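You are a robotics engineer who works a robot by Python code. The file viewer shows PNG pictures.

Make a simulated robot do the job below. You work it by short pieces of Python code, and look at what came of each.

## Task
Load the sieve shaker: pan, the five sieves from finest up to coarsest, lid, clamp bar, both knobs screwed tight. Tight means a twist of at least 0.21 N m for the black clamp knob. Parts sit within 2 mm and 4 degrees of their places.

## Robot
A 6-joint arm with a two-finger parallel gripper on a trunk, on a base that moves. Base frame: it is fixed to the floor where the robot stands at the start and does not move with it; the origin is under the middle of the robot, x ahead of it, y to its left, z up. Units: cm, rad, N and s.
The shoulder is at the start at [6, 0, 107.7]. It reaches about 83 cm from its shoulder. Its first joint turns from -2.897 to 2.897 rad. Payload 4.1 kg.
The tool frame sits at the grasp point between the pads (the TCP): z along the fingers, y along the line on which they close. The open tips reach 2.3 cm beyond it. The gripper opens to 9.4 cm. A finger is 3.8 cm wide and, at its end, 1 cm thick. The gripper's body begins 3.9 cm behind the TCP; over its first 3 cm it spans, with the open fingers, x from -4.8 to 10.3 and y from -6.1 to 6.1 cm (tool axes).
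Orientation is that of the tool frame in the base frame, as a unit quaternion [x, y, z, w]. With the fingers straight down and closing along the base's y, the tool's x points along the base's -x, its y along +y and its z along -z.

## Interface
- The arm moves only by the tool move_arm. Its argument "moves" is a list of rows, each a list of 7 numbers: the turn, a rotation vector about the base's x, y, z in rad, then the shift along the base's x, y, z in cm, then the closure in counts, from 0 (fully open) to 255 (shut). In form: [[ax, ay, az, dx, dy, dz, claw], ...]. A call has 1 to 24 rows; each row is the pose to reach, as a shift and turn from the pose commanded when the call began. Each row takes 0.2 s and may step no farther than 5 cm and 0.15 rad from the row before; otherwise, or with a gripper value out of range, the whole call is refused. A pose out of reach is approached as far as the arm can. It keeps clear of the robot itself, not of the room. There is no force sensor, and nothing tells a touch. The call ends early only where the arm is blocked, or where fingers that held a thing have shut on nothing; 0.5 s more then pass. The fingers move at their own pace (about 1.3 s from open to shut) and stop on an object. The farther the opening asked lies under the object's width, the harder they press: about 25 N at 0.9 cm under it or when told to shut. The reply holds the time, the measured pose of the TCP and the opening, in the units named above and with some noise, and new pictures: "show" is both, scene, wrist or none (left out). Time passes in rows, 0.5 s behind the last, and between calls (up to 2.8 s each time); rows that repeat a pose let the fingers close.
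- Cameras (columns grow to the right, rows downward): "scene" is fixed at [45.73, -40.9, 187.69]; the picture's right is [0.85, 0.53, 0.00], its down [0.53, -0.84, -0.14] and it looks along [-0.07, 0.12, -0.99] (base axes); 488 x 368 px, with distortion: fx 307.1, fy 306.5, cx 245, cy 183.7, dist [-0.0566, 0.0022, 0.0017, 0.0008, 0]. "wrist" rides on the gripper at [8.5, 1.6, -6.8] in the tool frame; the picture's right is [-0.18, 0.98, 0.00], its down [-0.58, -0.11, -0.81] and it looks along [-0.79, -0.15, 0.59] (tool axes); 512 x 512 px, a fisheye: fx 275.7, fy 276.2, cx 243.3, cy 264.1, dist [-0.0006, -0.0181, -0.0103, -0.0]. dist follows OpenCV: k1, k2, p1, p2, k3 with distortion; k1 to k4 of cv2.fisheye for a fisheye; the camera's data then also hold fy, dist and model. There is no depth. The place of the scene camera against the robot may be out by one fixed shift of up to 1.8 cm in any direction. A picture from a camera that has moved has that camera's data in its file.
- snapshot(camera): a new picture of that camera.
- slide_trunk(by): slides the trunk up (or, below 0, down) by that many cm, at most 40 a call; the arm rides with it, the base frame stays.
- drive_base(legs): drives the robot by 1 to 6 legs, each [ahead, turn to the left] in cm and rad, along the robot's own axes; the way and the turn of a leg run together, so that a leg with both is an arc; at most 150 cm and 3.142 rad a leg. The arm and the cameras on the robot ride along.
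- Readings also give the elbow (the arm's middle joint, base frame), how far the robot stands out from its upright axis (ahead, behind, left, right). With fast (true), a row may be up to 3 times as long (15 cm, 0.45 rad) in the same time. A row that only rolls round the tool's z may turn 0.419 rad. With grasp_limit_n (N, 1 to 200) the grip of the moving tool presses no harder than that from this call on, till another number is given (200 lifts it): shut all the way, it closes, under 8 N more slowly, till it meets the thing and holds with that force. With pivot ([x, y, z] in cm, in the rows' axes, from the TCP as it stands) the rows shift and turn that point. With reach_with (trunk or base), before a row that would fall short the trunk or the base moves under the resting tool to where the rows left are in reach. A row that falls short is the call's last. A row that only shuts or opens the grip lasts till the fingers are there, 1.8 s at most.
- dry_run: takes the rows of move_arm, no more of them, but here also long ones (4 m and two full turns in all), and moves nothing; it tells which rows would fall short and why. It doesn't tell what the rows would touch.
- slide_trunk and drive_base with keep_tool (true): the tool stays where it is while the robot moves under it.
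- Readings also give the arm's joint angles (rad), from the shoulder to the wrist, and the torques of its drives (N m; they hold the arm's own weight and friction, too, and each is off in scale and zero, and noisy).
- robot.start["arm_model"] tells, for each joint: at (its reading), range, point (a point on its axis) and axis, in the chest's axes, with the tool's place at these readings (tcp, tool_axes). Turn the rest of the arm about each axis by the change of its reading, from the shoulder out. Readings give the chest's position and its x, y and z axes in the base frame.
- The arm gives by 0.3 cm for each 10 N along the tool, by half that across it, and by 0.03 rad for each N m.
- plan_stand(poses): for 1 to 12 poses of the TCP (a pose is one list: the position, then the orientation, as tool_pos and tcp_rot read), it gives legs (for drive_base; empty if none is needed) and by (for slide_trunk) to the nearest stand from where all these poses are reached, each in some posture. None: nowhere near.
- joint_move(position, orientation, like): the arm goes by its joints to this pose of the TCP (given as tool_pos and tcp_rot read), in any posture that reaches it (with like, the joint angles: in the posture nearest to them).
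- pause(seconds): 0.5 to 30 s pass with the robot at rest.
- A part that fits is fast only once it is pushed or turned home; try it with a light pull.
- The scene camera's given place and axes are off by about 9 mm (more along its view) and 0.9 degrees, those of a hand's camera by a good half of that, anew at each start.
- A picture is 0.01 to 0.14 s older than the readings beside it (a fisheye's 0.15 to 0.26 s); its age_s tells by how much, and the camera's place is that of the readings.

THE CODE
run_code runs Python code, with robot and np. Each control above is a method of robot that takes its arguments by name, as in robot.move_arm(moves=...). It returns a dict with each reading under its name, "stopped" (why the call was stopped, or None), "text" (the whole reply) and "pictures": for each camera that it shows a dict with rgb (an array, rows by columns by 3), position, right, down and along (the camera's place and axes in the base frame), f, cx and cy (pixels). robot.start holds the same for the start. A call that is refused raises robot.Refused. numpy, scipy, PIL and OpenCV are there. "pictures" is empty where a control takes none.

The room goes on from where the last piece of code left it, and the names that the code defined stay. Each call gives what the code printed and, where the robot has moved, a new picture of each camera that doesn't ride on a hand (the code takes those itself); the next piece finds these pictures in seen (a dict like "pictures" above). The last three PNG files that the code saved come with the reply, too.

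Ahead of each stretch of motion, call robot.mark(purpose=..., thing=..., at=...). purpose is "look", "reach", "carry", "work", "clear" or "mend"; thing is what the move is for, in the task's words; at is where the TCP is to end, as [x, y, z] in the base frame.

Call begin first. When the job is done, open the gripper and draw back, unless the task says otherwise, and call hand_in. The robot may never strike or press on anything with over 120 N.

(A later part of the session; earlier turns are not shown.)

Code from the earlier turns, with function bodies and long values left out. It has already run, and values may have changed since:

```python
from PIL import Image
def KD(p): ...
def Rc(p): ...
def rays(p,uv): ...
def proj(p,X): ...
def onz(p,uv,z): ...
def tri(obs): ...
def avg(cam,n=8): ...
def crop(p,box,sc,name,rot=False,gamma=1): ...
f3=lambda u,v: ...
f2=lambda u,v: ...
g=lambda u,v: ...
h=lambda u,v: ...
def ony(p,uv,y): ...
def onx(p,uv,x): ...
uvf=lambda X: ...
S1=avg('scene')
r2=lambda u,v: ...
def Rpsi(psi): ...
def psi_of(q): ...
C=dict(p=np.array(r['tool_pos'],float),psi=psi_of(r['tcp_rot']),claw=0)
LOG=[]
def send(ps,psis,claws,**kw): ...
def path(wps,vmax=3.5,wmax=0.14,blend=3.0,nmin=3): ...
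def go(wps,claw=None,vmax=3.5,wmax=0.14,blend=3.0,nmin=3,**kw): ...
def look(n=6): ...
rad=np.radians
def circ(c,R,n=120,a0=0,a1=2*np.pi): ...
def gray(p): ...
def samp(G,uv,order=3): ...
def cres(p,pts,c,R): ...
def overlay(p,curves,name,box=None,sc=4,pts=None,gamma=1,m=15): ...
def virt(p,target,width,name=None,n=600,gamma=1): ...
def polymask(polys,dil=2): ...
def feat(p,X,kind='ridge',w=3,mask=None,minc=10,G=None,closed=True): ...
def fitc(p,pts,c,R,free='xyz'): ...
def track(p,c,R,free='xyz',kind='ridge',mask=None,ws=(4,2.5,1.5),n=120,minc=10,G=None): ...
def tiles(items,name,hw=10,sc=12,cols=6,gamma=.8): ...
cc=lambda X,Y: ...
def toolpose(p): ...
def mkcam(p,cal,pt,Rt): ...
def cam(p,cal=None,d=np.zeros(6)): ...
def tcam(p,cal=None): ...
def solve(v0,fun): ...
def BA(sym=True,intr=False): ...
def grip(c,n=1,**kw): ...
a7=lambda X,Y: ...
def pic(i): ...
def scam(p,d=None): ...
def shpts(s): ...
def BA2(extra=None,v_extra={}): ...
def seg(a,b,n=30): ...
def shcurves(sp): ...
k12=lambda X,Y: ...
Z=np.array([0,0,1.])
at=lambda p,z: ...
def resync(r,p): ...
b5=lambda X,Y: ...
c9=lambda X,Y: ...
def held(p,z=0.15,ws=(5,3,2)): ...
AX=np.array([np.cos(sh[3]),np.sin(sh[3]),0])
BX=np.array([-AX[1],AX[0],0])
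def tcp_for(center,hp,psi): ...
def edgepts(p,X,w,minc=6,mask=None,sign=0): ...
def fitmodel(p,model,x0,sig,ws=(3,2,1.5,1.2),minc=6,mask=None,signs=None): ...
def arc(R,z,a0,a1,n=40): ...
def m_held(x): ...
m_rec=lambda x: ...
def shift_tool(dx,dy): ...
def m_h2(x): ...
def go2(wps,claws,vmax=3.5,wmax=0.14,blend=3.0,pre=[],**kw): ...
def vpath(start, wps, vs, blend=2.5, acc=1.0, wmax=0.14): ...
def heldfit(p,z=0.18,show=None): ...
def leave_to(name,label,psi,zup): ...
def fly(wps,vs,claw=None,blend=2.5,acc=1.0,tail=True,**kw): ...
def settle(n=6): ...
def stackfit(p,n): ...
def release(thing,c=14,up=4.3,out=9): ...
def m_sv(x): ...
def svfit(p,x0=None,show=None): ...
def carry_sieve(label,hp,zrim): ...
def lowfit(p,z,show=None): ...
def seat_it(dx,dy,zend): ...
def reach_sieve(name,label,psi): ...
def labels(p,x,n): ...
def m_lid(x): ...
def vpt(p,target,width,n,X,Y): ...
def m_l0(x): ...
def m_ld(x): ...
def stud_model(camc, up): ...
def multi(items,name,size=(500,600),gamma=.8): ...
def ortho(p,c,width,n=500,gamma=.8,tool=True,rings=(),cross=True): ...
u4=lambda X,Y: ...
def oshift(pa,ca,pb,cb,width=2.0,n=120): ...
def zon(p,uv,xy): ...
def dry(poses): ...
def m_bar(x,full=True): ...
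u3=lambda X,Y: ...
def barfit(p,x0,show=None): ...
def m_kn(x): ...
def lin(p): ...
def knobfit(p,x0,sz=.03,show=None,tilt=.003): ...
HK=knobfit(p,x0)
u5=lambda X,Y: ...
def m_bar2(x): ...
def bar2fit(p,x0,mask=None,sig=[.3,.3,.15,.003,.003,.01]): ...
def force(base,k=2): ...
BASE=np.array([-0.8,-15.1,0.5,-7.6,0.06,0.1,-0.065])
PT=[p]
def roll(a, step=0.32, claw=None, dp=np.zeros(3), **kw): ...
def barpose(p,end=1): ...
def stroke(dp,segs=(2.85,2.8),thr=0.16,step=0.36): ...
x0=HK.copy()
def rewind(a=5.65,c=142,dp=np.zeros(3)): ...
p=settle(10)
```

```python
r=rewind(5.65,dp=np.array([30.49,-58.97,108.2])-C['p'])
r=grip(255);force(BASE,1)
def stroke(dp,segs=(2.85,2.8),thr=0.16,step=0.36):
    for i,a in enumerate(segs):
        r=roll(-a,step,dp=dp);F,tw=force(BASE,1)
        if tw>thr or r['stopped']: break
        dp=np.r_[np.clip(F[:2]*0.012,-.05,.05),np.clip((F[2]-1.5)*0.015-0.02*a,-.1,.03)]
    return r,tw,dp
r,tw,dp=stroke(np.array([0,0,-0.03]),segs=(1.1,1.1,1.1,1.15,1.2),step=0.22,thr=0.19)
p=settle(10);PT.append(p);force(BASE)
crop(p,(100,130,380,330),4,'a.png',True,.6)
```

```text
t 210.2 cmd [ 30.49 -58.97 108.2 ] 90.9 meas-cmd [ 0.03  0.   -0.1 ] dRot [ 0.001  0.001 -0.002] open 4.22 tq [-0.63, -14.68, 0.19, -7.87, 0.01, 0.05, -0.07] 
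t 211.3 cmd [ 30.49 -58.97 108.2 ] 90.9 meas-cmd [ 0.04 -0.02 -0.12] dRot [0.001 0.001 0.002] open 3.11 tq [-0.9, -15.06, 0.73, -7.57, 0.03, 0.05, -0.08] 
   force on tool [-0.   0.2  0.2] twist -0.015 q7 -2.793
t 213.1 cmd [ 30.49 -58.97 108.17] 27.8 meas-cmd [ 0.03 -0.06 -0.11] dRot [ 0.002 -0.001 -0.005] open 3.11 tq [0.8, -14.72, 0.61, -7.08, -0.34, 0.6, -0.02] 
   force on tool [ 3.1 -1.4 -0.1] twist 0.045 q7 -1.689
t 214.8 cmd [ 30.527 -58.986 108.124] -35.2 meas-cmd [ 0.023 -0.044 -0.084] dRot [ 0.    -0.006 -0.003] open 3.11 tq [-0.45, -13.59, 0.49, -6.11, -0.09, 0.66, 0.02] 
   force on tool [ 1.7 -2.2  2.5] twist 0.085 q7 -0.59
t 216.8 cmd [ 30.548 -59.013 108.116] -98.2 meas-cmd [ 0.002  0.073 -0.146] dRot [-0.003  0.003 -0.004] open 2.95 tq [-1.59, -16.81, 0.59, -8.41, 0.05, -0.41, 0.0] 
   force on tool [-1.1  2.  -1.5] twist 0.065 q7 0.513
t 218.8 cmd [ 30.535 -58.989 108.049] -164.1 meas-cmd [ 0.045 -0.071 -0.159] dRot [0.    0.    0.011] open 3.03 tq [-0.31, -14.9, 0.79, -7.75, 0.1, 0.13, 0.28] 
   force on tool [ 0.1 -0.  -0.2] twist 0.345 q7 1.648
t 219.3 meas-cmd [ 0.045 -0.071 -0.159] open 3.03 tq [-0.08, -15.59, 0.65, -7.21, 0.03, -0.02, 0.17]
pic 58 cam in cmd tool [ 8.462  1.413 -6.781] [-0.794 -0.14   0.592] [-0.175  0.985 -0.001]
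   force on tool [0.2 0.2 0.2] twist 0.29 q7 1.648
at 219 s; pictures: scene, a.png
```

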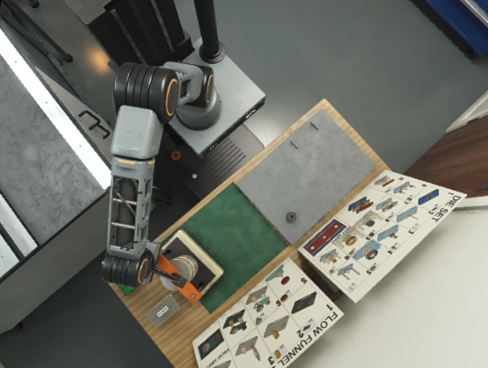

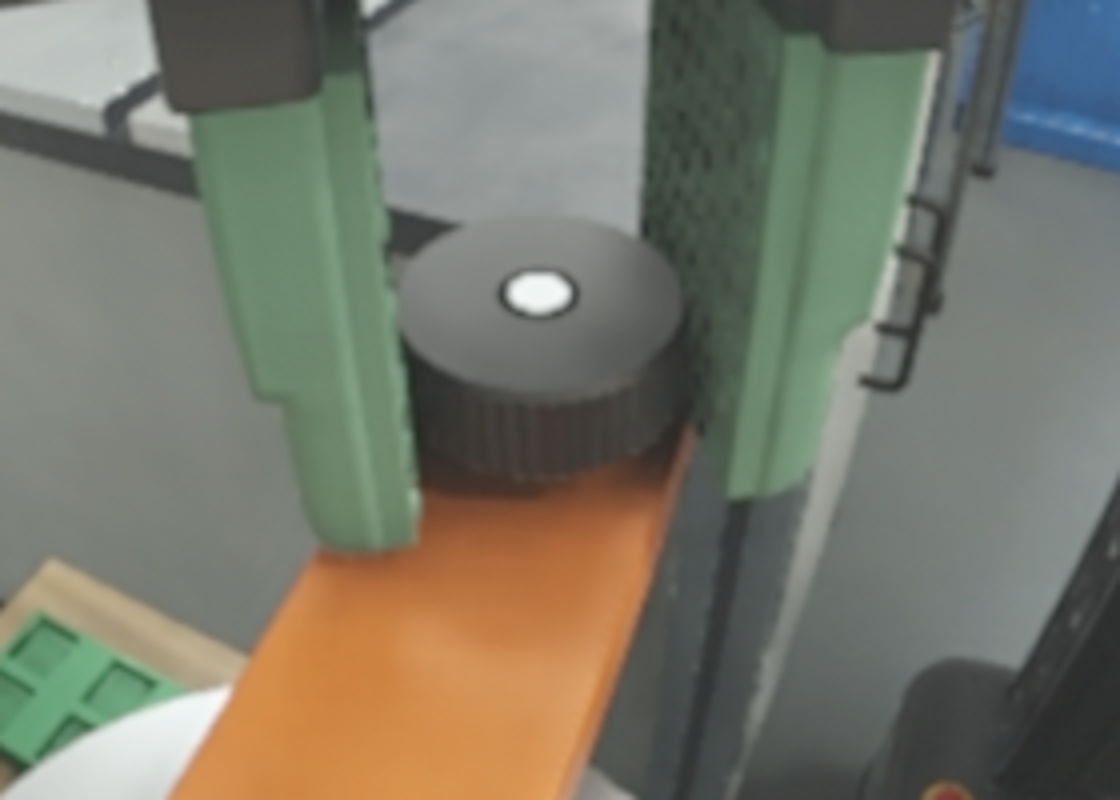

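```python
r=send([C['p']]*3,list(C['psi']-np.array([0.02,0.07,0.12])),[255]*3,grasp_limit_n=20);force(BASE,1)
p=settle(10);PT.append(p);force(BASE)
Image.fromarray(np.hstack([ortho(tcam(q),[0,0,1.3],5,600,gamma=.5,cross=False) for q in PT[-2:]])).save('a.png')
```

```text
t 220.2 cmd [ 30.535 -58.989 108.049] -171.0 meas-cmd [ 0.005 -0.081 -0.169] dRot [0.    0.    0.013] open 3.1 tq [-0.41, -15.28, 0.44, -7.3, 0.24, 0.09, 0.33] 
   force on tool [-0.5 -0.3  0.4] twist 0.395 q7 1.763
t 220.7 meas-cmd [ 0.005 -0.071 -0.169] open 3.08 tq [-0.74, -14.49, 0.29, -7.54, 0.17, 0.2, 0.28]
pic 59 cam in cmd tool [ 8.497  1.552 -6.781] [-0.796 -0.14   0.589] [-0.174  0.985  0.001]
   force on tool [-0.4 -0.4  0.4] twist 0.37 q7 1.766
at 221 s; pictures: scene, a.png
```

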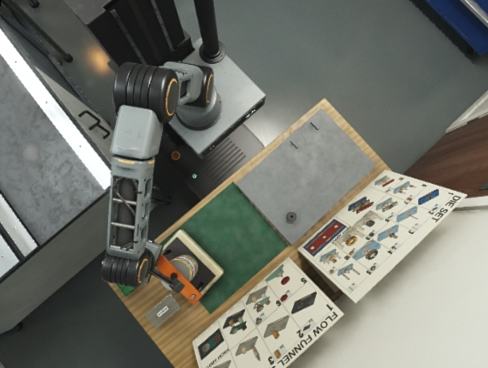

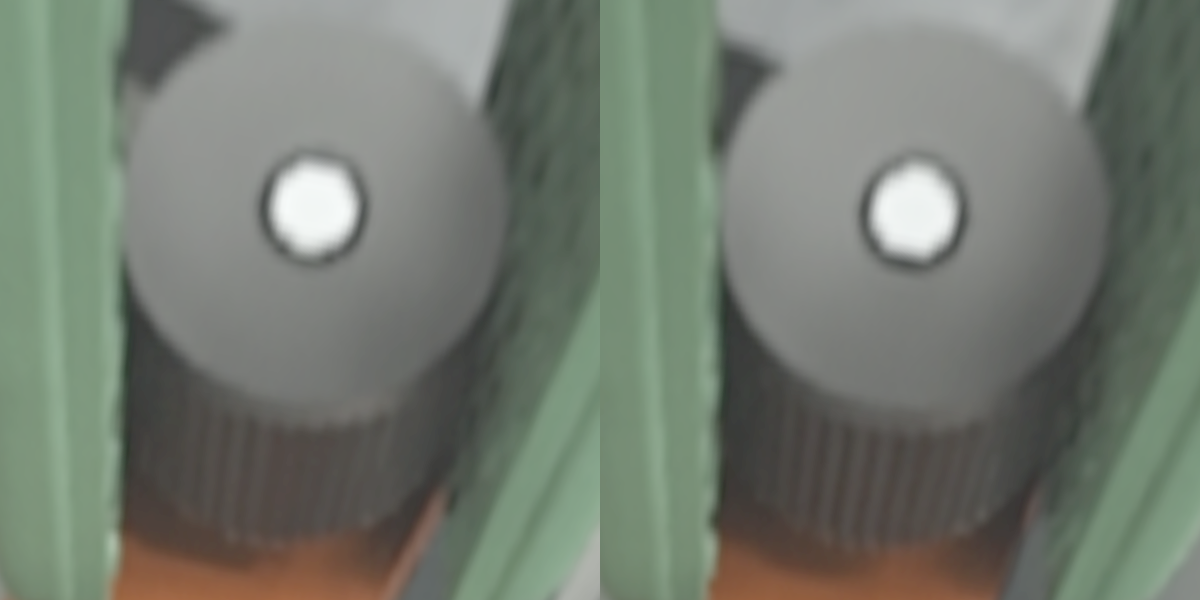

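```python
p0=C['p'].copy()
robot.mark(purpose='clear',thing='clamp knob',at=[float(x) for x in p0+4*Z])
q=vpath(np.r_[p0,C['psi']],[(p0+3.8*Z,C['psi']+0.42)],[2.0],acc=1.2)
r=send([p0]+list(q[:,:3]),[C['psi']]+list(q[:,3]),[118]*(len(q)+1))
K2=np.array([58.5,-29.02,86.35]);psi=rad(4)
robot.mark(purpose='reach',thing='second clamp knob',at=K2.tolist())
p0=C['p'].copy()
r=fly([(p0+9*BX+2*AX,C['psi']+0.45),(at(K2,92),psi-0.3),(K2,psi)],[3.6,4.6,2.0],claw=118,blend=[2.5,2.5],acc=1.0,tail=False)
p=settle(10)
xk=knobfit(p,[0,0.0,.85,0,0,.41,1.5,.08,1.58,1.2],show='a.png')
```

```text
t 222.5 cmd [ 30.535 -58.989 111.849] -146.9 meas-cmd [-0.125  0.039 -0.119] dRot [-0.002 -0.001  0.003] open 5.07 tq [-0.69, -14.53, 0.68, -7.79, 0.08, 0.1, -0.03] 
t 227.4 cmd [ 58.5  -29.02  86.35] 4.0 meas-cmd [ 0.15 -0.04 -0.13] dRot [0.004 0.002 0.   ] open 5.07 tq [-0.91, -17.28, 0.41, -5.66, 0.05, 0.22, -0.02] 
t 227.9 meas-cmd [ 0.15 -0.03 -0.13] open 5.07 tq [-0.58, -18.19, 0.64, -5.61, 0.06, 0.09, -0.06]
pic 60 cam in cmd tool [ 8.339  1.596 -6.73 ] [-0.792 -0.146  0.593] [-0.184  0.983 -0.004]
knob in tool [ 0.157  0.168  0.851  0.001 -0.001  0.42   1.499  0.035] 0.12 54
at 228 s; pictures: scene, a.png
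```

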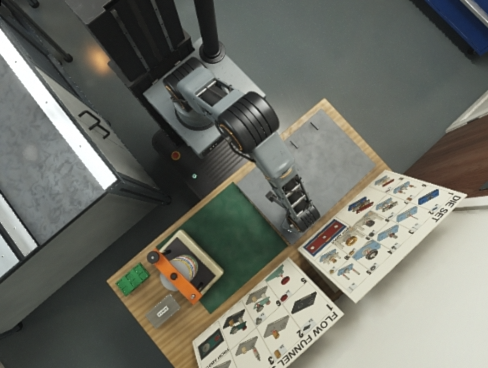

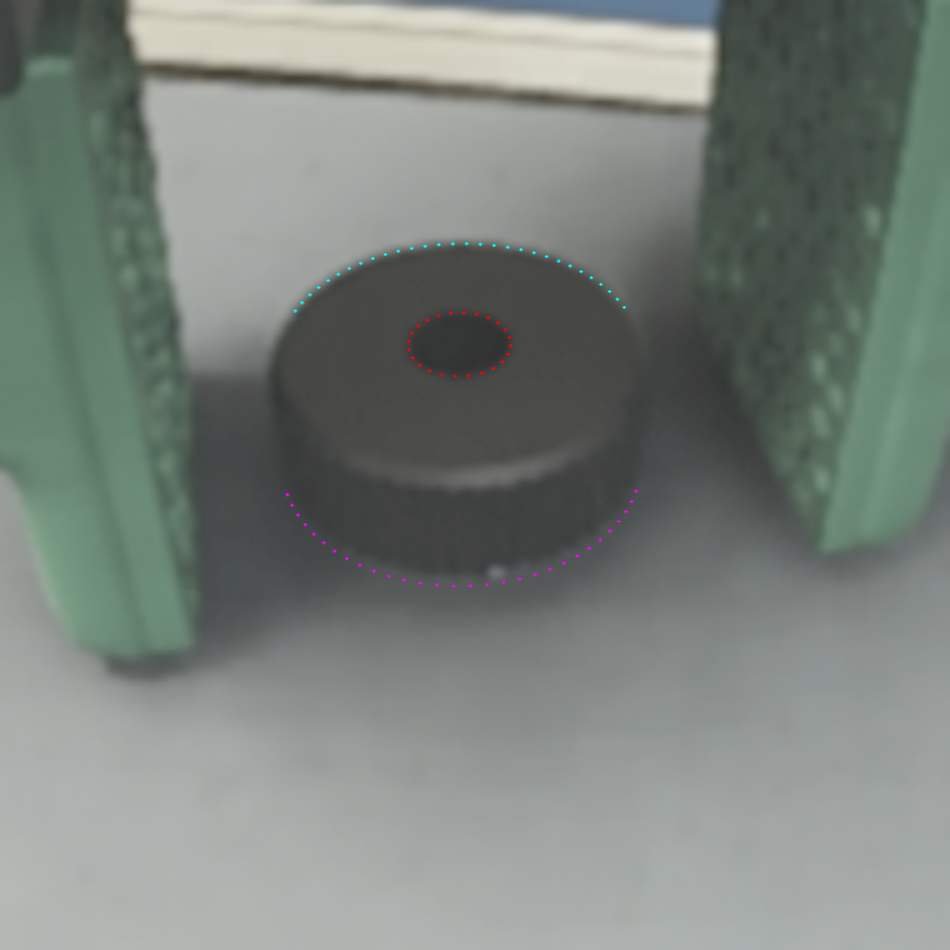

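```python
t_=shift_tool(xk[0]-0.04,xk[1]-0.02)
r=send([t_,t_],[C['psi']]*2,[140,255],grasp_limit_n=16)
p=look(10);x0=xk.copy();x0[:2]=0.03;HK=knobfit(p,x0)
PSI_K=rad(104);t_=np.array([44.54,-62.03,0])
robot.mark(purpose='carry',thing='second clamp knob',at=[float(x) for x in at(t_,108.5)])
r=fly([(at(C['p'],92),C['psi']+0.15),(at(t_+10*BX,112.4),PSI_K-0.35),(at(t_+1.5*BX,112.2),PSI_K),(at(t_,111.6),PSI_K)],[2.6,4.2,2.8,1.4],blend=[2.4,2.5,1.0],acc=1.0,tail=False)
p=settle(12);hk=knobfit(p,HK);tc=tcam(p);PK2=p
BASE2=np.mean([l[1]['joint torques'] for l in LOG[-2:]],0);print(BASE2,r['joint angles'],r.get("joints allow a turn about the tool's z of"))
zt=C['p'][2]-0.12-107.1
overlay(tc,m_kn(hk)+[circ([0,0,zt],.27,16),circ([0,0,zt+1.62],.565,24)],'a.png',(170,70,512,320),4,gamma=.7)
```

```text
t 229.3 cmd [ 58.373 -28.881  86.35 ] 4.0 meas-cmd [ 0.207 -0.019 -0.23 ] dRot [0.004 0.002 0.   ] open 3.08 tq [-0.74, -17.42, 0.59, -5.37, -0.01, 0.08, 0.0] 
pic 61 cam in cmd tool [ 8.399  1.641 -6.7  ] [-0.793 -0.148  0.591] [-0.185  0.983 -0.002]
knob in tool [-0.051  0.013  0.853  0.002 -0.002  0.423  1.486  0.024] 0.11 53
t 233.6 cmd [ 44.54 -62.03 111.6 ] 104.0 meas-cmd [ 0.12 -0.19 -0.05] dRot [ 0.002 -0.001 -0.005] open 3.08 tq [-1.13, -19.49, 0.27, -7.9, -0.03, 0.16, -0.02] 
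t 234.1 meas-cmd [ 0.14 -0.17 -0.08] open 3.08 tq [-0.56, -19.74, 0.33, -7.89, 0.09, 0.04, -0.07]
pic 62 cam in cmd tool [ 8.643  1.67  -6.78 ] [-0.793 -0.152  0.59 ] [-0.187  0.982  0.002]
knob in tool [-0.027  0.015  0.849  0.002 -0.001  0.393  1.523  0.014] 0.13 53
[ -0.845 -19.615   0.3    -7.895   0.03    0.1    -0.045] [0.717, 0.7, 0.0, 0.977, 0.002, 1.464, -2.806] [5.76, -0.175]
at 234 s; pictures: scene, a.png
```

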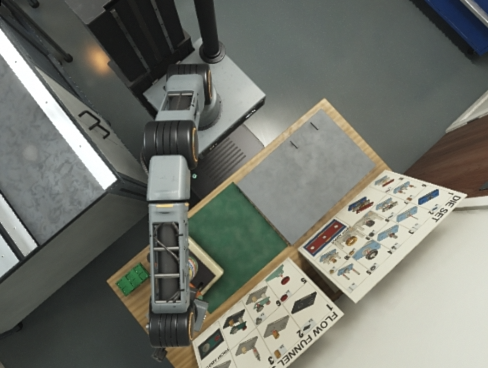

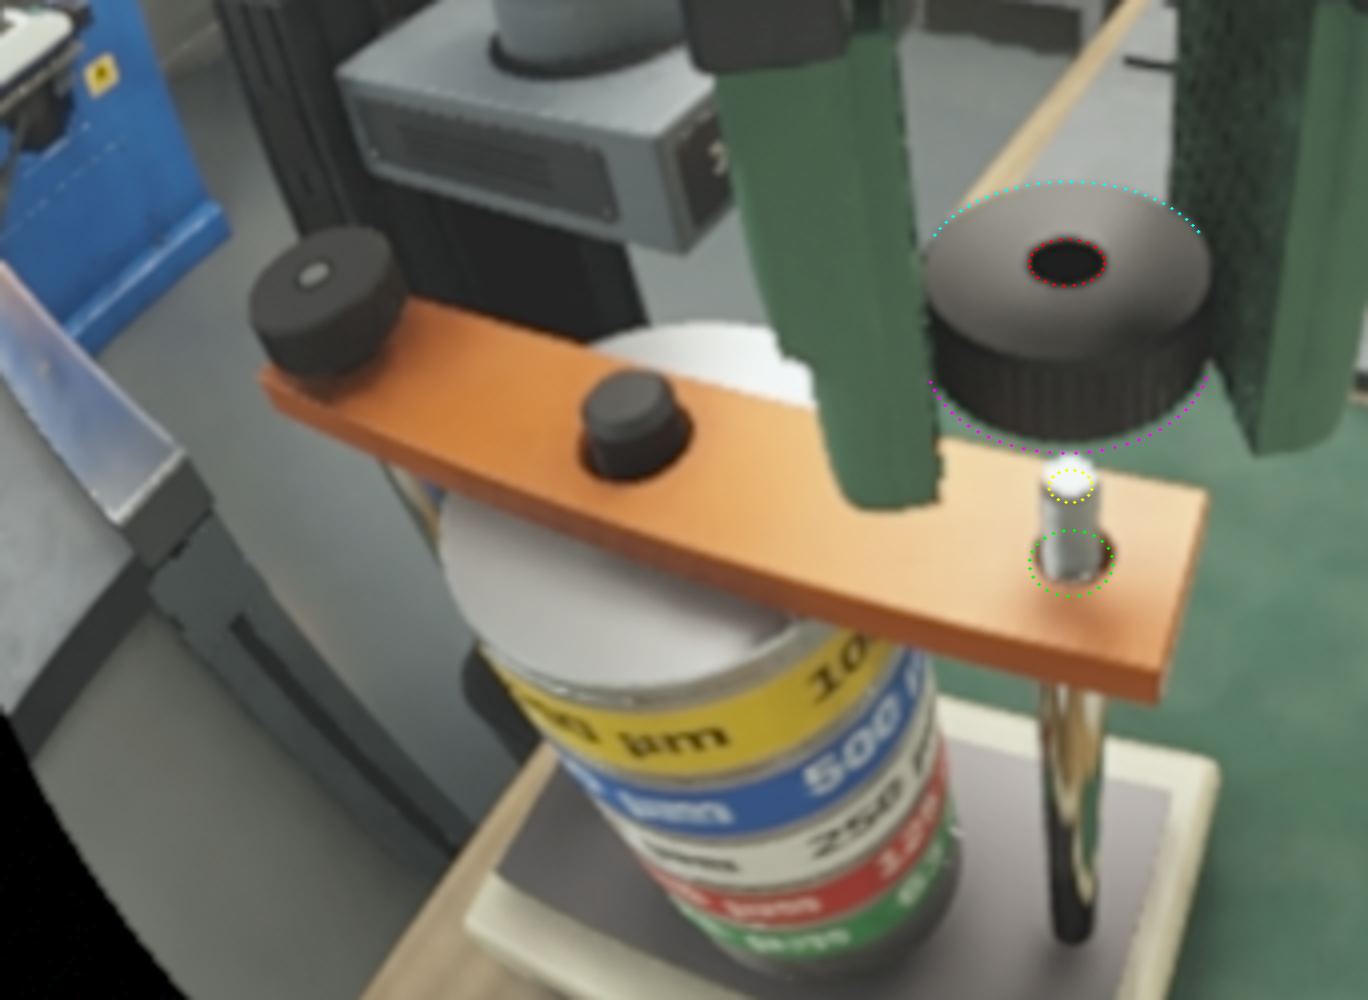

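```python
BASE2=np.array([-0.8,-19.8,0.5,-7.9,0.05,0.1,-0.06])
t_=shift_tool(-0.03,0.02)
r=fly([(at(t_,110.4),PSI_K),(at(t_,109.35),PSI_K)],[0.6,0.35],blend=.3,acc=.3,tail=False);F,tw=force(BASE2,1)
if F[2]<3:
    dp=np.r_[np.clip(F[:2]*0.04,-.15,.15) if np.linalg.norm(F[:2])>1 else [0,0],0]
    r=fly([(at(C['p']+dp,109.0),PSI_K),(at(C['p']+dp,108.47),PSI_K)],[0.35,0.3],blend=.2,acc=.3,tail=False)
p=settle(10);F,tw=force(BASE2);hk=knobfit(p,HK,sz=.1,tilt=.01)
crop(p,(100,130,380,330),4,'a.png',True,.6)
```

```text
t 235.6 cmd [ 44.513 -62.006 109.35 ] 104.0 meas-cmd [-0.083 -0.154 -0.15 ] dRot [ 0.002 -0.004 -0.005] open 3.08 tq [-0.82, -18.71, 0.54, -6.89, -0.11, 0.63, -0.06] 
   force on tool [ 1.9 -1.8  1.5] twist 0.0 q7 -2.805
t 236.6 cmd [ 44.59  -62.079 108.47 ] 104.0 meas-cmd [-0.03  -0.071  0.08 ] dRot [ 0.003  0.    -0.005] open 3.08 tq [-0.75, -17.07, 0.45, -6.09, -0.07, -0.01, -0.06] 
t 237.1 meas-cmd [-0.03  -0.071  0.08 ] open 3.08 tq [-0.59, -17.45, 0.38, -6.3, 0.06, 0.01, -0.09]
pic 63 cam in cmd tool [ 8.634  1.751 -6.98 ] [-0.793 -0.152  0.59 ] [-0.188  0.982  0.   ]
   force on tool [-0.   0.5  5. ] twist -0.015 q7 -2.803
knob in tool [-0.032  0.013  0.857  0.006  0.001  0.392  1.504  0.004] 0.1 54
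at 237 s; pictures: scene, a.png
```

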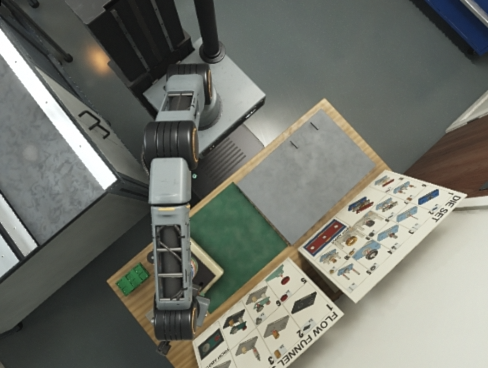

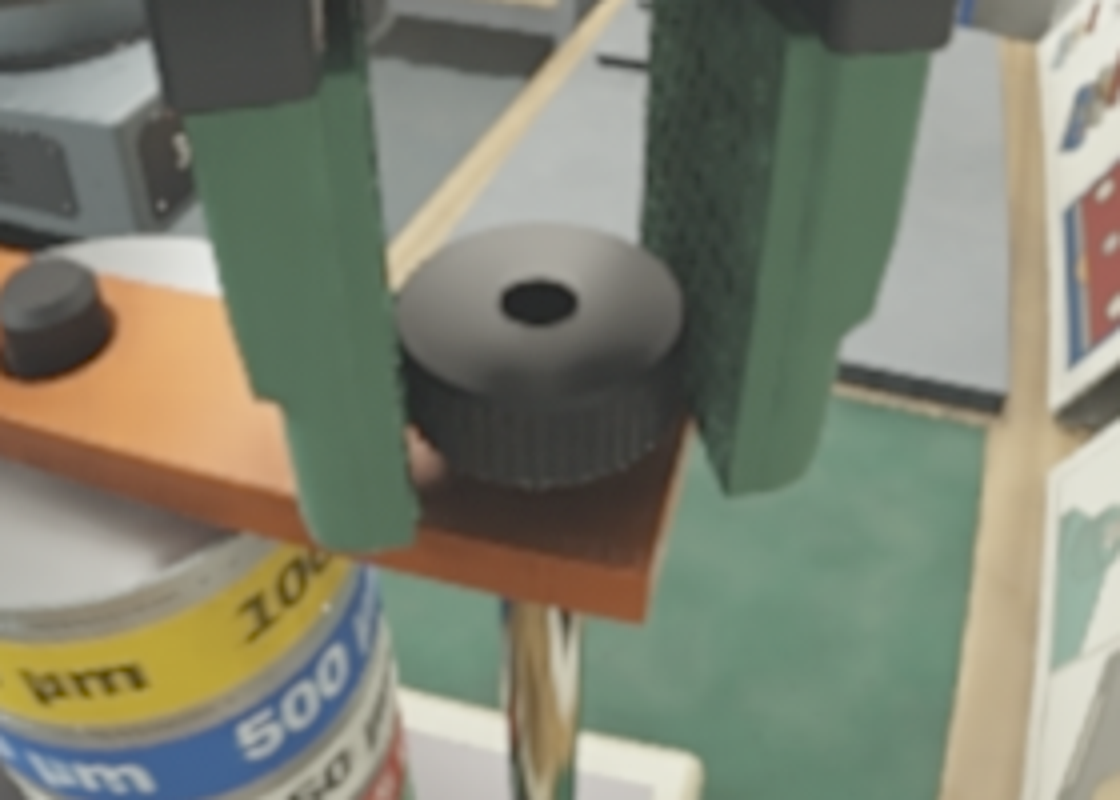

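```python
BASE=BASE2
robot.mark(purpose='work',thing='second clamp knob',at=[float(x) for x in at(C['p'],108.05)])
r=roll(-5.65,0.33,dp=np.array([0,0,-0.04]));F,tw=force(BASE,1)
pa=look(6)
if tw<0.17 and not r['stopped']:
    r=rewind(5.65,dp=np.r_[np.clip(F[:2]*0.012,-.05,.05),108.55-C['p'][2]])
    r=grip(255);F,tw=force(BASE,1)
    r=roll(-5.65,0.36,dp=np.r_[np.clip(F[:2]*0.02,-.07,.07),-0.12]);F,tw=force(BASE,1)
pb=look(6)
Image.fromarray(np.hstack([ortho(tcam(q),[0,0,1.3],6,600,gamma=.6,cross=False) for q in (pa,pb)])).save('a.png')
```

```text
t 241.3 cmd [ 44.59  -62.079 108.43 ] -219.7 meas-cmd [ 0.06  -0.041  0.01 ] dRot [-0.001  0.003 -0.003] open 3.08 tq [-0.77, -17.51, 0.4, -6.78, 0.15, 0.16, -0.05] 
   force on tool [-0.2 -0.4  3.5] twist 0.01 q7 2.845
pic 64 cam in cmd tool [ 8.639  1.729 -6.84 ] [-0.794 -0.148  0.589] [-0.186  0.983 -0.003]
t 245.3 cmd [ 44.588 -62.084 108.55 ] 104.0 meas-cmd [ 0.112 -0.016 -0.09 ] dRot [-0.001  0.006  0.002] open 4.14 tq [-0.85, -19.38, 0.66, -7.82, 0.01, 0.08, 0.01] 
t 246.5 cmd [ 44.588 -62.084 108.55 ] 104.0 meas-cmd [ 0.072 -0.026 -0.21 ] dRot [-0.001  0.006  0.002] open 2.92 tq [-2.42, -19.55, 0.51, -7.79, 0.46, 0.05, -0.07] 
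   force on tool [-2.  -1.   0.5] twist -0.01 q7 -2.806
t 250.5 cmd [ 44.547 -62.105 108.43 ] -219.7 meas-cmd [ 0.103  0.045 -0.06 ] dRot [-0.002  0.001 -0.001] open 2.92 tq [0.03, -19.14, 0.46, -7.82, 0.0, 0.11, -0.02] 
   force on tool [0.4 0.3 0.6] twist 0.04 q7 2.841
pic 65 cam in cmd tool [ 8.62   1.764 -6.76 ] [-0.792 -0.147  0.593] [-0.184  0.983 -0.001]
at 250 s; pictures: scene, a.png
```

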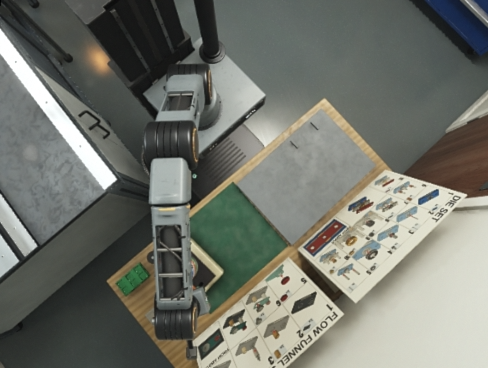

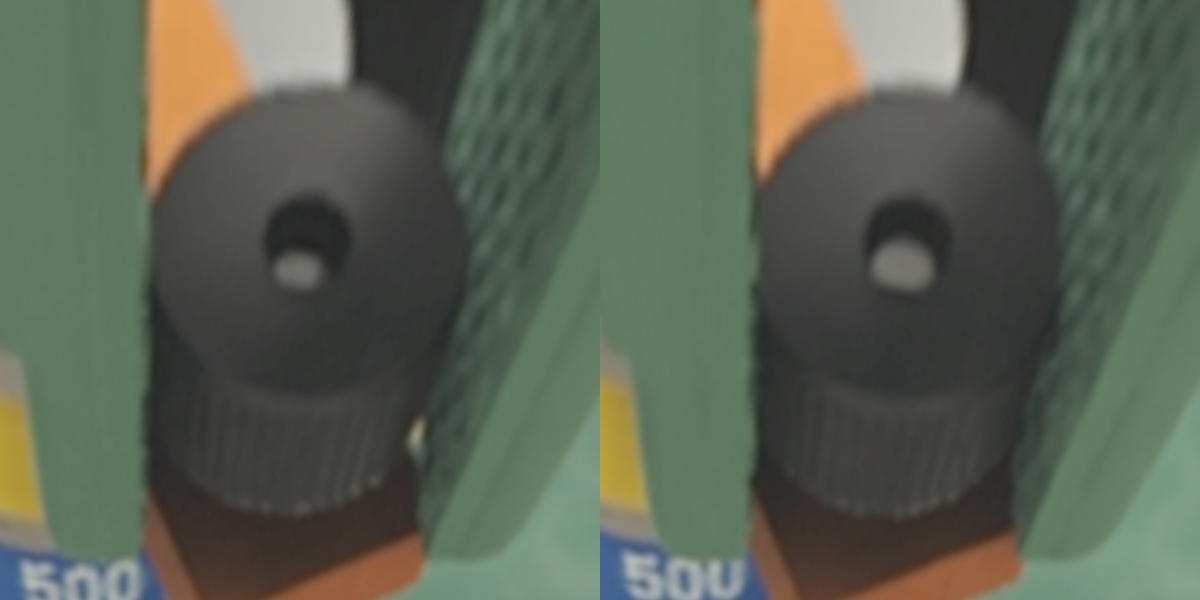

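```python
ims=[]
for zc in (108.42,108.3):
    r=rewind(5.65,dp=np.r_[np.clip(F[:2]*0.012,-.05,.05),zc-C['p'][2]])
    r=grip(255);F,tw=force(BASE,1)
    r=roll(-5.65,0.36,dp=np.r_[np.clip(F[:2]*0.02,-.07,.07),-0.13]);F,tw=force(BASE,1)
    ims.append(ortho(tcam(look(6)),[0,0,1.3],6,600,gamma=.6,cross=False))
    if tw>0.17 or r['stopped']: break
Image.fromarray(np.hstack(ims)).save('a.png')
```

```text
t 254.9 cmd [ 44.552 -62.101 108.42 ] 104.0 meas-cmd [-0.042  0.001 -0.26 ] dRot [0.002 0.006 0.002] open 4.2 tq [-1.09, -19.42, 0.44, -7.66, 0.04, 0.0, -0.08] 
t 255.9 cmd [ 44.552 -62.101 108.42 ] 104.0 meas-cmd [-0.032 -0.039 -0.27 ] dRot [0.001 0.004 0.001] open 3.01 tq [0.8, -19.55, 0.14, -7.57, -0.18, 0.07, -0.11] 
   force on tool [1.3 0.9 0.8] twist -0.05 q7 -2.808
t 259.9 cmd [ 44.578 -62.082 108.29 ] -219.7 meas-cmd [ 0.002 -0.008 -0.31 ] dRot [-0.004  0.001 -0.003] open 3.01 tq [-0.83, -19.7, 0.55, -7.47, 0.06, -0.08, -0.04] 
   force on tool [-0.5  0.6  1.1] twist 0.02 q7 2.847
pic 66 cam in cmd tool [ 8.484  1.711 -6.76 ] [-0.791 -0.149  0.593] [-0.187  0.982 -0.003]
t 263.9 cmd [ 44.572 -62.075 108.3  ] 104.0 meas-cmd [ 0.048 -0.045 -0.21 ] dRot [0.001 0.004 0.007] open 4.22 tq [-1.03, -19.73, 0.66, -7.98, 0.06, 0.14, -0.02] 
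t 265.1 cmd [ 44.572 -62.075 108.3  ] 104.0 meas-cmd [ 0.028 -0.055 -0.2  ] dRot [-0.001  0.008 -0.002] open 3.12 tq [-0.8, -19.31, 0.51, -7.52, 0.11, 0.1, -0.06] 
   force on tool [-0.2 -0.1  1. ] twist 0.0 q7 -2.803
t 269.1 cmd [ 44.569 -62.078 108.17 ] -219.7 meas-cmd [ 0.081 -0.072 -0.07 ] dRot [0.001 0.002 0.002] open 3.06 tq [-0.96, -19.03, 0.52, -7.41, 0.1, 0.09, -0.04] 
   force on tool [-0.2 -0.1  1.4] twist 0.02 q7 2.843
pic 67 cam in cmd tool [ 8.683  1.655 -6.87 ] [-0.795 -0.147  0.589] [-0.184  0.983 -0.002]
at 269 s; pictures: scene, a.png
```

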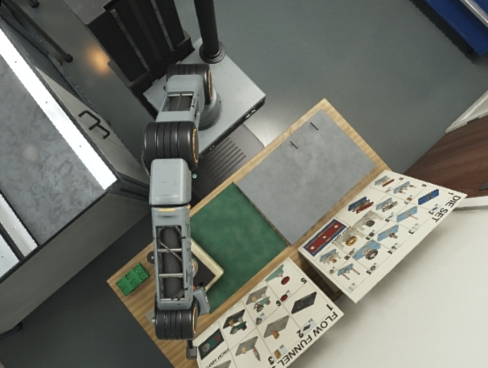

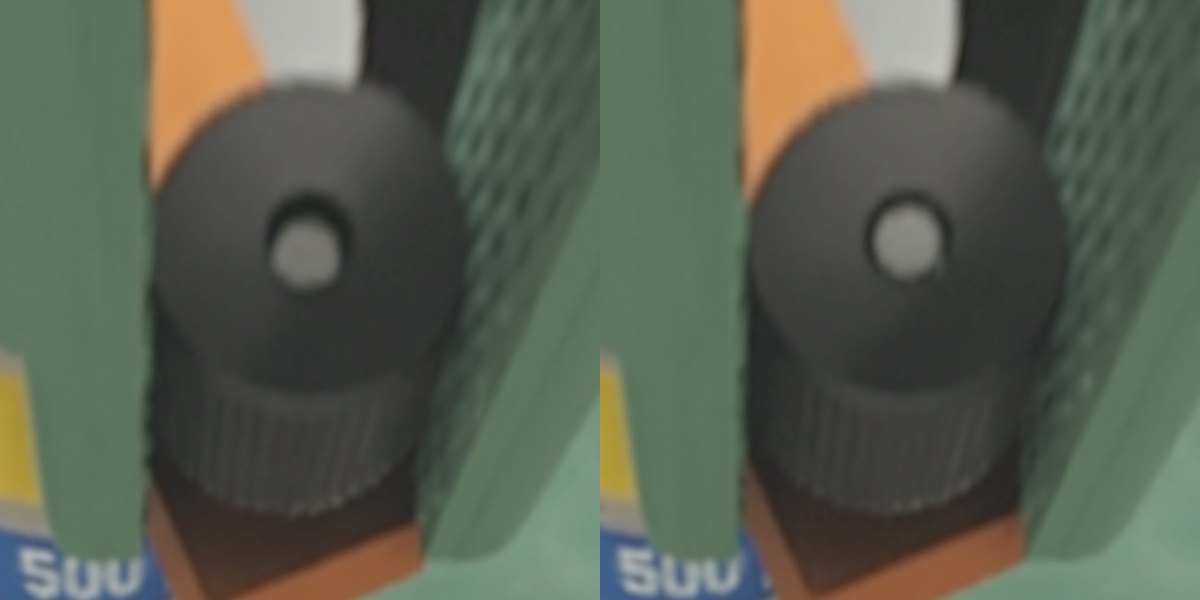

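```python
r=rewind(5.65,dp=np.r_[0,0,108.22-C['p'][2]])
r=grip(255,grasp_limit_n=20);F,tw=force(BASE,1)
r=roll(-2.3,0.3,dp=np.r_[np.clip(F[:2]*0.02,-.07,.07),-0.05]);F,tw=force(BASE,1)
for i in range(6):
    if tw>0.3 or r['stopped']: break
    a=0.3 if tw<0.15 else 0.12
    r=send([C['p']]*3,list(C['psi']-a*np.array([1,2,3])/3),[255]*3);F,tw=force(BASE,1)
p=settle(10);force(BASE)
crop(p,(0,0,512,512),2,'a.png',True,.7)
```

```text
t 273.3 cmd [ 44.569 -62.078 108.22 ] 104.0 meas-cmd [ 0.061 -0.162 -0.25 ] dRot [ 0.002 -0.001 -0.001] open 4.2 tq [-0.92, -19.36, 0.69, -8.09, 0.01, 0.11, -0.09] 
t 274.4 cmd [ 44.569 -62.078 108.22 ] 104.0 meas-cmd [ 0.051 -0.182 -0.24 ] dRot [ 0.002 -0.001 -0.001] open 3.1 tq [-2.39, -19.71, 0.32, -7.52, 0.36, 0.0, -0.03] 
   force on tool [-1.8 -0.7  0.9] twist 0.03 q7 -2.81
t 276.8 cmd [ 44.533 -62.092 108.17 ] -27.8 meas-cmd [-0.033 -0.068 -0.14 ] dRot [ 0.002  0.001 -0.004] open 3.11 tq [-0.95, -19.9, 0.33, -8.42, 0.18, -0.37, 0.03] 
   force on tool [-1.7  1.6  0. ] twist 0.09 q7 -0.508
t 277.9 cmd [ 44.533 -62.092 108.17 ] -45.0 meas-cmd [-0.013 -0.048 -0.14 ] dRot [ 0.     0.    -0.003] open 3.11 tq [-1.06, -19.5, 0.5, -8.34, 0.11, -0.34, 0.12] 
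   force on tool [-1.5  1.7  0.4] twist 0.18 q7 -0.206
t 278.7 cmd [ 44.533 -62.092 108.17 ] -51.8 meas-cmd [ 0.007 -0.048 -0.14 ] dRot [-0.003 -0.001  0.003] open 3.09 tq [-0.73, -20.78, 0.68, -8.56, 0.26, -0.4, 0.18] 
   force on tool [-1.9  1.6 -0.9] twist 0.24 q7 -0.091
t 279.6 cmd [ 44.533 -62.092 108.17 ] -58.7 meas-cmd [-0.013 -0.048 -0.21 ] dRot [0.    0.    0.004] open 3.11 tq [-0.56, -19.88, 0.61, -7.65, 0.09, 0.12, 0.2] 
   force on tool [ 0.1 -0.2  0.3] twist 0.26 q7 0.028
t 280.8 cmd [ 44.533 -62.092 108.17 ] -65.6 meas-cmd [-0.013 -0.058 -0.21 ] dRot [0.    0.    0.006] open 3.07 tq [-0.7, -21.02, 0.39, -8.36, -0.04, 0.03, 0.1] 
   force on tool [ 0.2  0.4 -1.6] twist 0.16 q7 0.145
t 281.7 cmd [ 44.533 -62.092 108.17 ] -72.5 meas-cmd [-0.003 -0.078 -0.19 ] dRot [0.003 0.    0.005] open 3.0 tq [-0.38, -20.49, 0.29, -8.5, 0.08, 0.11, 0.04] 
   force on tool [ 0.1  0.  -1.5] twist 0.1 q7 0.267
t 282.8 cmd [ 44.533 -62.092 108.17 ] -89.7 meas-cmd [-0.013 -0.068 -0.17 ] dRot [0.001 0.001 0.011] open 2.92 tq [-0.63, -20.73, 0.41, -8.75, 0.05, 0.12, 0.3] 
   force on tool [ 0.1  0.  -2.2] twist 0.36 q7 0.562
t 283.3 meas-cmd [-0.013 -0.068 -0.17 ] open 2.92 tq [-0.67, -20.69, 0.44, -8.34, 0.06, 0.29, 0.23]
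pic 68 cam in cmd tool [ 8.533  1.588 -6.88 ] [-0.792 -0.143  0.593] [-0.177  0.984  0.001]
   force on tool [ 0.3 -0.4 -2. ] twist 0.325 q7 0.564
at 283 s; pictures: scene, a.png
```

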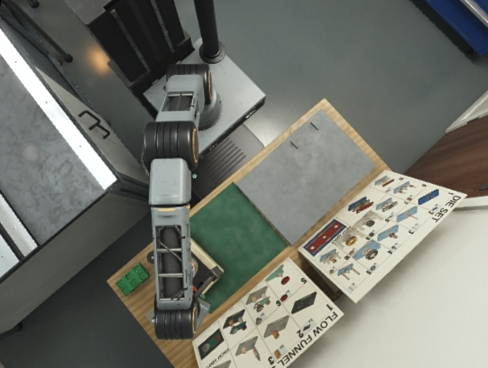

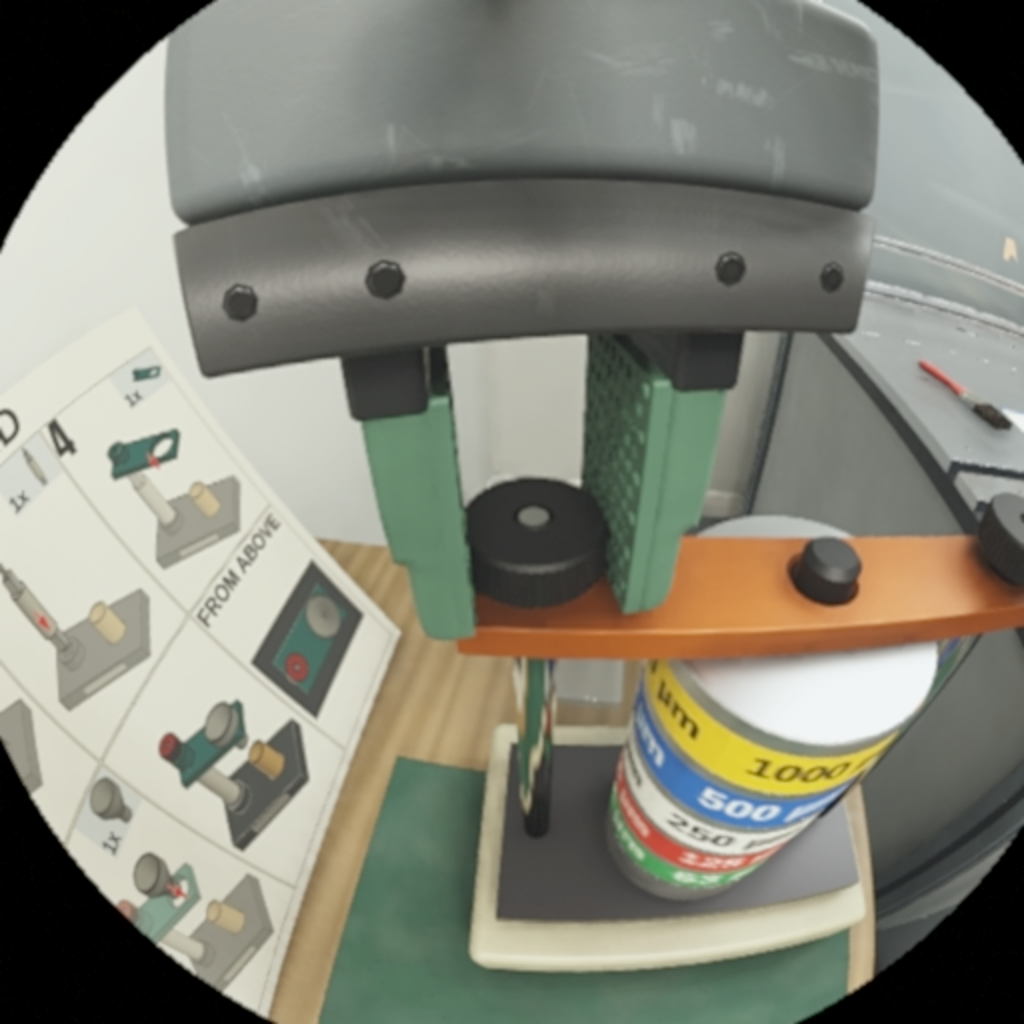

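```python
r=send([C['p']]*3,list(C['psi']-np.array([0.04,0.10,0.16])),[255]*3,grasp_limit_n=23);force(BASE,1)
p=settle(10);force(BASE);PK2E=p
```

```text
t 284.2 cmd [ 44.533 -62.092 108.17 ] -98.8 meas-cmd [-0.013 -0.038 -0.17 ] dRot [-0.003  0.     0.022] open 2.92 tq [-0.22, -21.49, 0.58, -7.91, 0.24, 0.42, 0.47] 
   force on tool [ 0.6 -1.7 -2. ] twist 0.53 q7 0.712
t 284.7 meas-cmd [-0.013 -0.038 -0.17 ] open 2.92 tq [-0.1, -20.73, 0.61, -7.99, 0.29, -0.07, 0.45]
pic 69 cam in cmd tool [ 8.459  1.547 -6.82 ] [-0.796 -0.135  0.59 ] [-0.168  0.986 -0.001]
   force on tool [-0.2 -0.8 -1.3] twist 0.52 q7 0.716
at 285 s; pictures: scene
```

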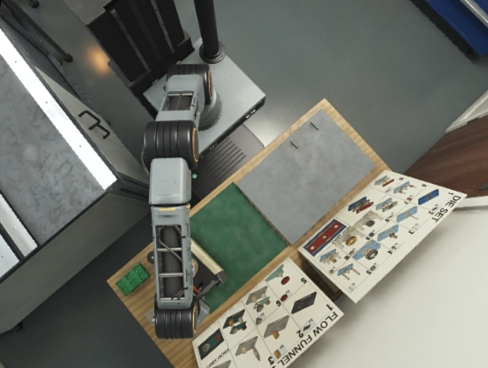

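```python
p0=C['p'].copy();e=np.array([42.0,-44.0,113.0])
robot.mark(purpose='clear',thing='second clamp knob',at=e.tolist())
q=vpath(np.r_[p0,C['psi']],[(at(p0,113),C['psi']),(e,rad(-100))],[2.0,3.4],blend=2.0,acc=1.0)
r=send([p0]+list(q[:,:3]),[C['psi']]+list(q[:,3]),[118]+[118 if x[2]<110.8 else 0 for x in q])
p=settle(20);PF=p;SF=avg('scene',12)
crop(p,(110,110,390,350),5,'a.png',True,.8)
d=np.abs(SF['rgb'].astype(int)-S1['rgb'].astype(int)).max(2)
Image.fromarray(np.hstack([SF['rgb'],np.repeat(np.clip(d*4,0,255).astype(np.uint8)[...,None],3,2)])).resize((1952,736),Image.BICUBIC).save('b.png')
virt(cam(p),[37.55,-60.65,97],24,'c.png',n=1000,gamma=.8)
```

```text
t 288.5 cmd [ 42. -44. 113.] -100.0 meas-cmd [ 0.05  0.04 -0.19] dRot [-0.003  0.     0.003] open 9.39 tq [-0.79, -11.47, 0.59, -7.98, 0.08, 0.02, -0.1] 
t 289.0 meas-cmd [ 0.05  0.04 -0.18] open 9.39 tq [-0.72, -11.79, 0.28, -7.53, 0.07, 0.09, -0.07]
pic 70 cam in cmd tool [ 8.465  1.594 -6.75 ] [-0.794 -0.15   0.59 ] [-0.184  0.983  0.002]
at 289 s; pictures: scene, a.png, b.png, c.png
```

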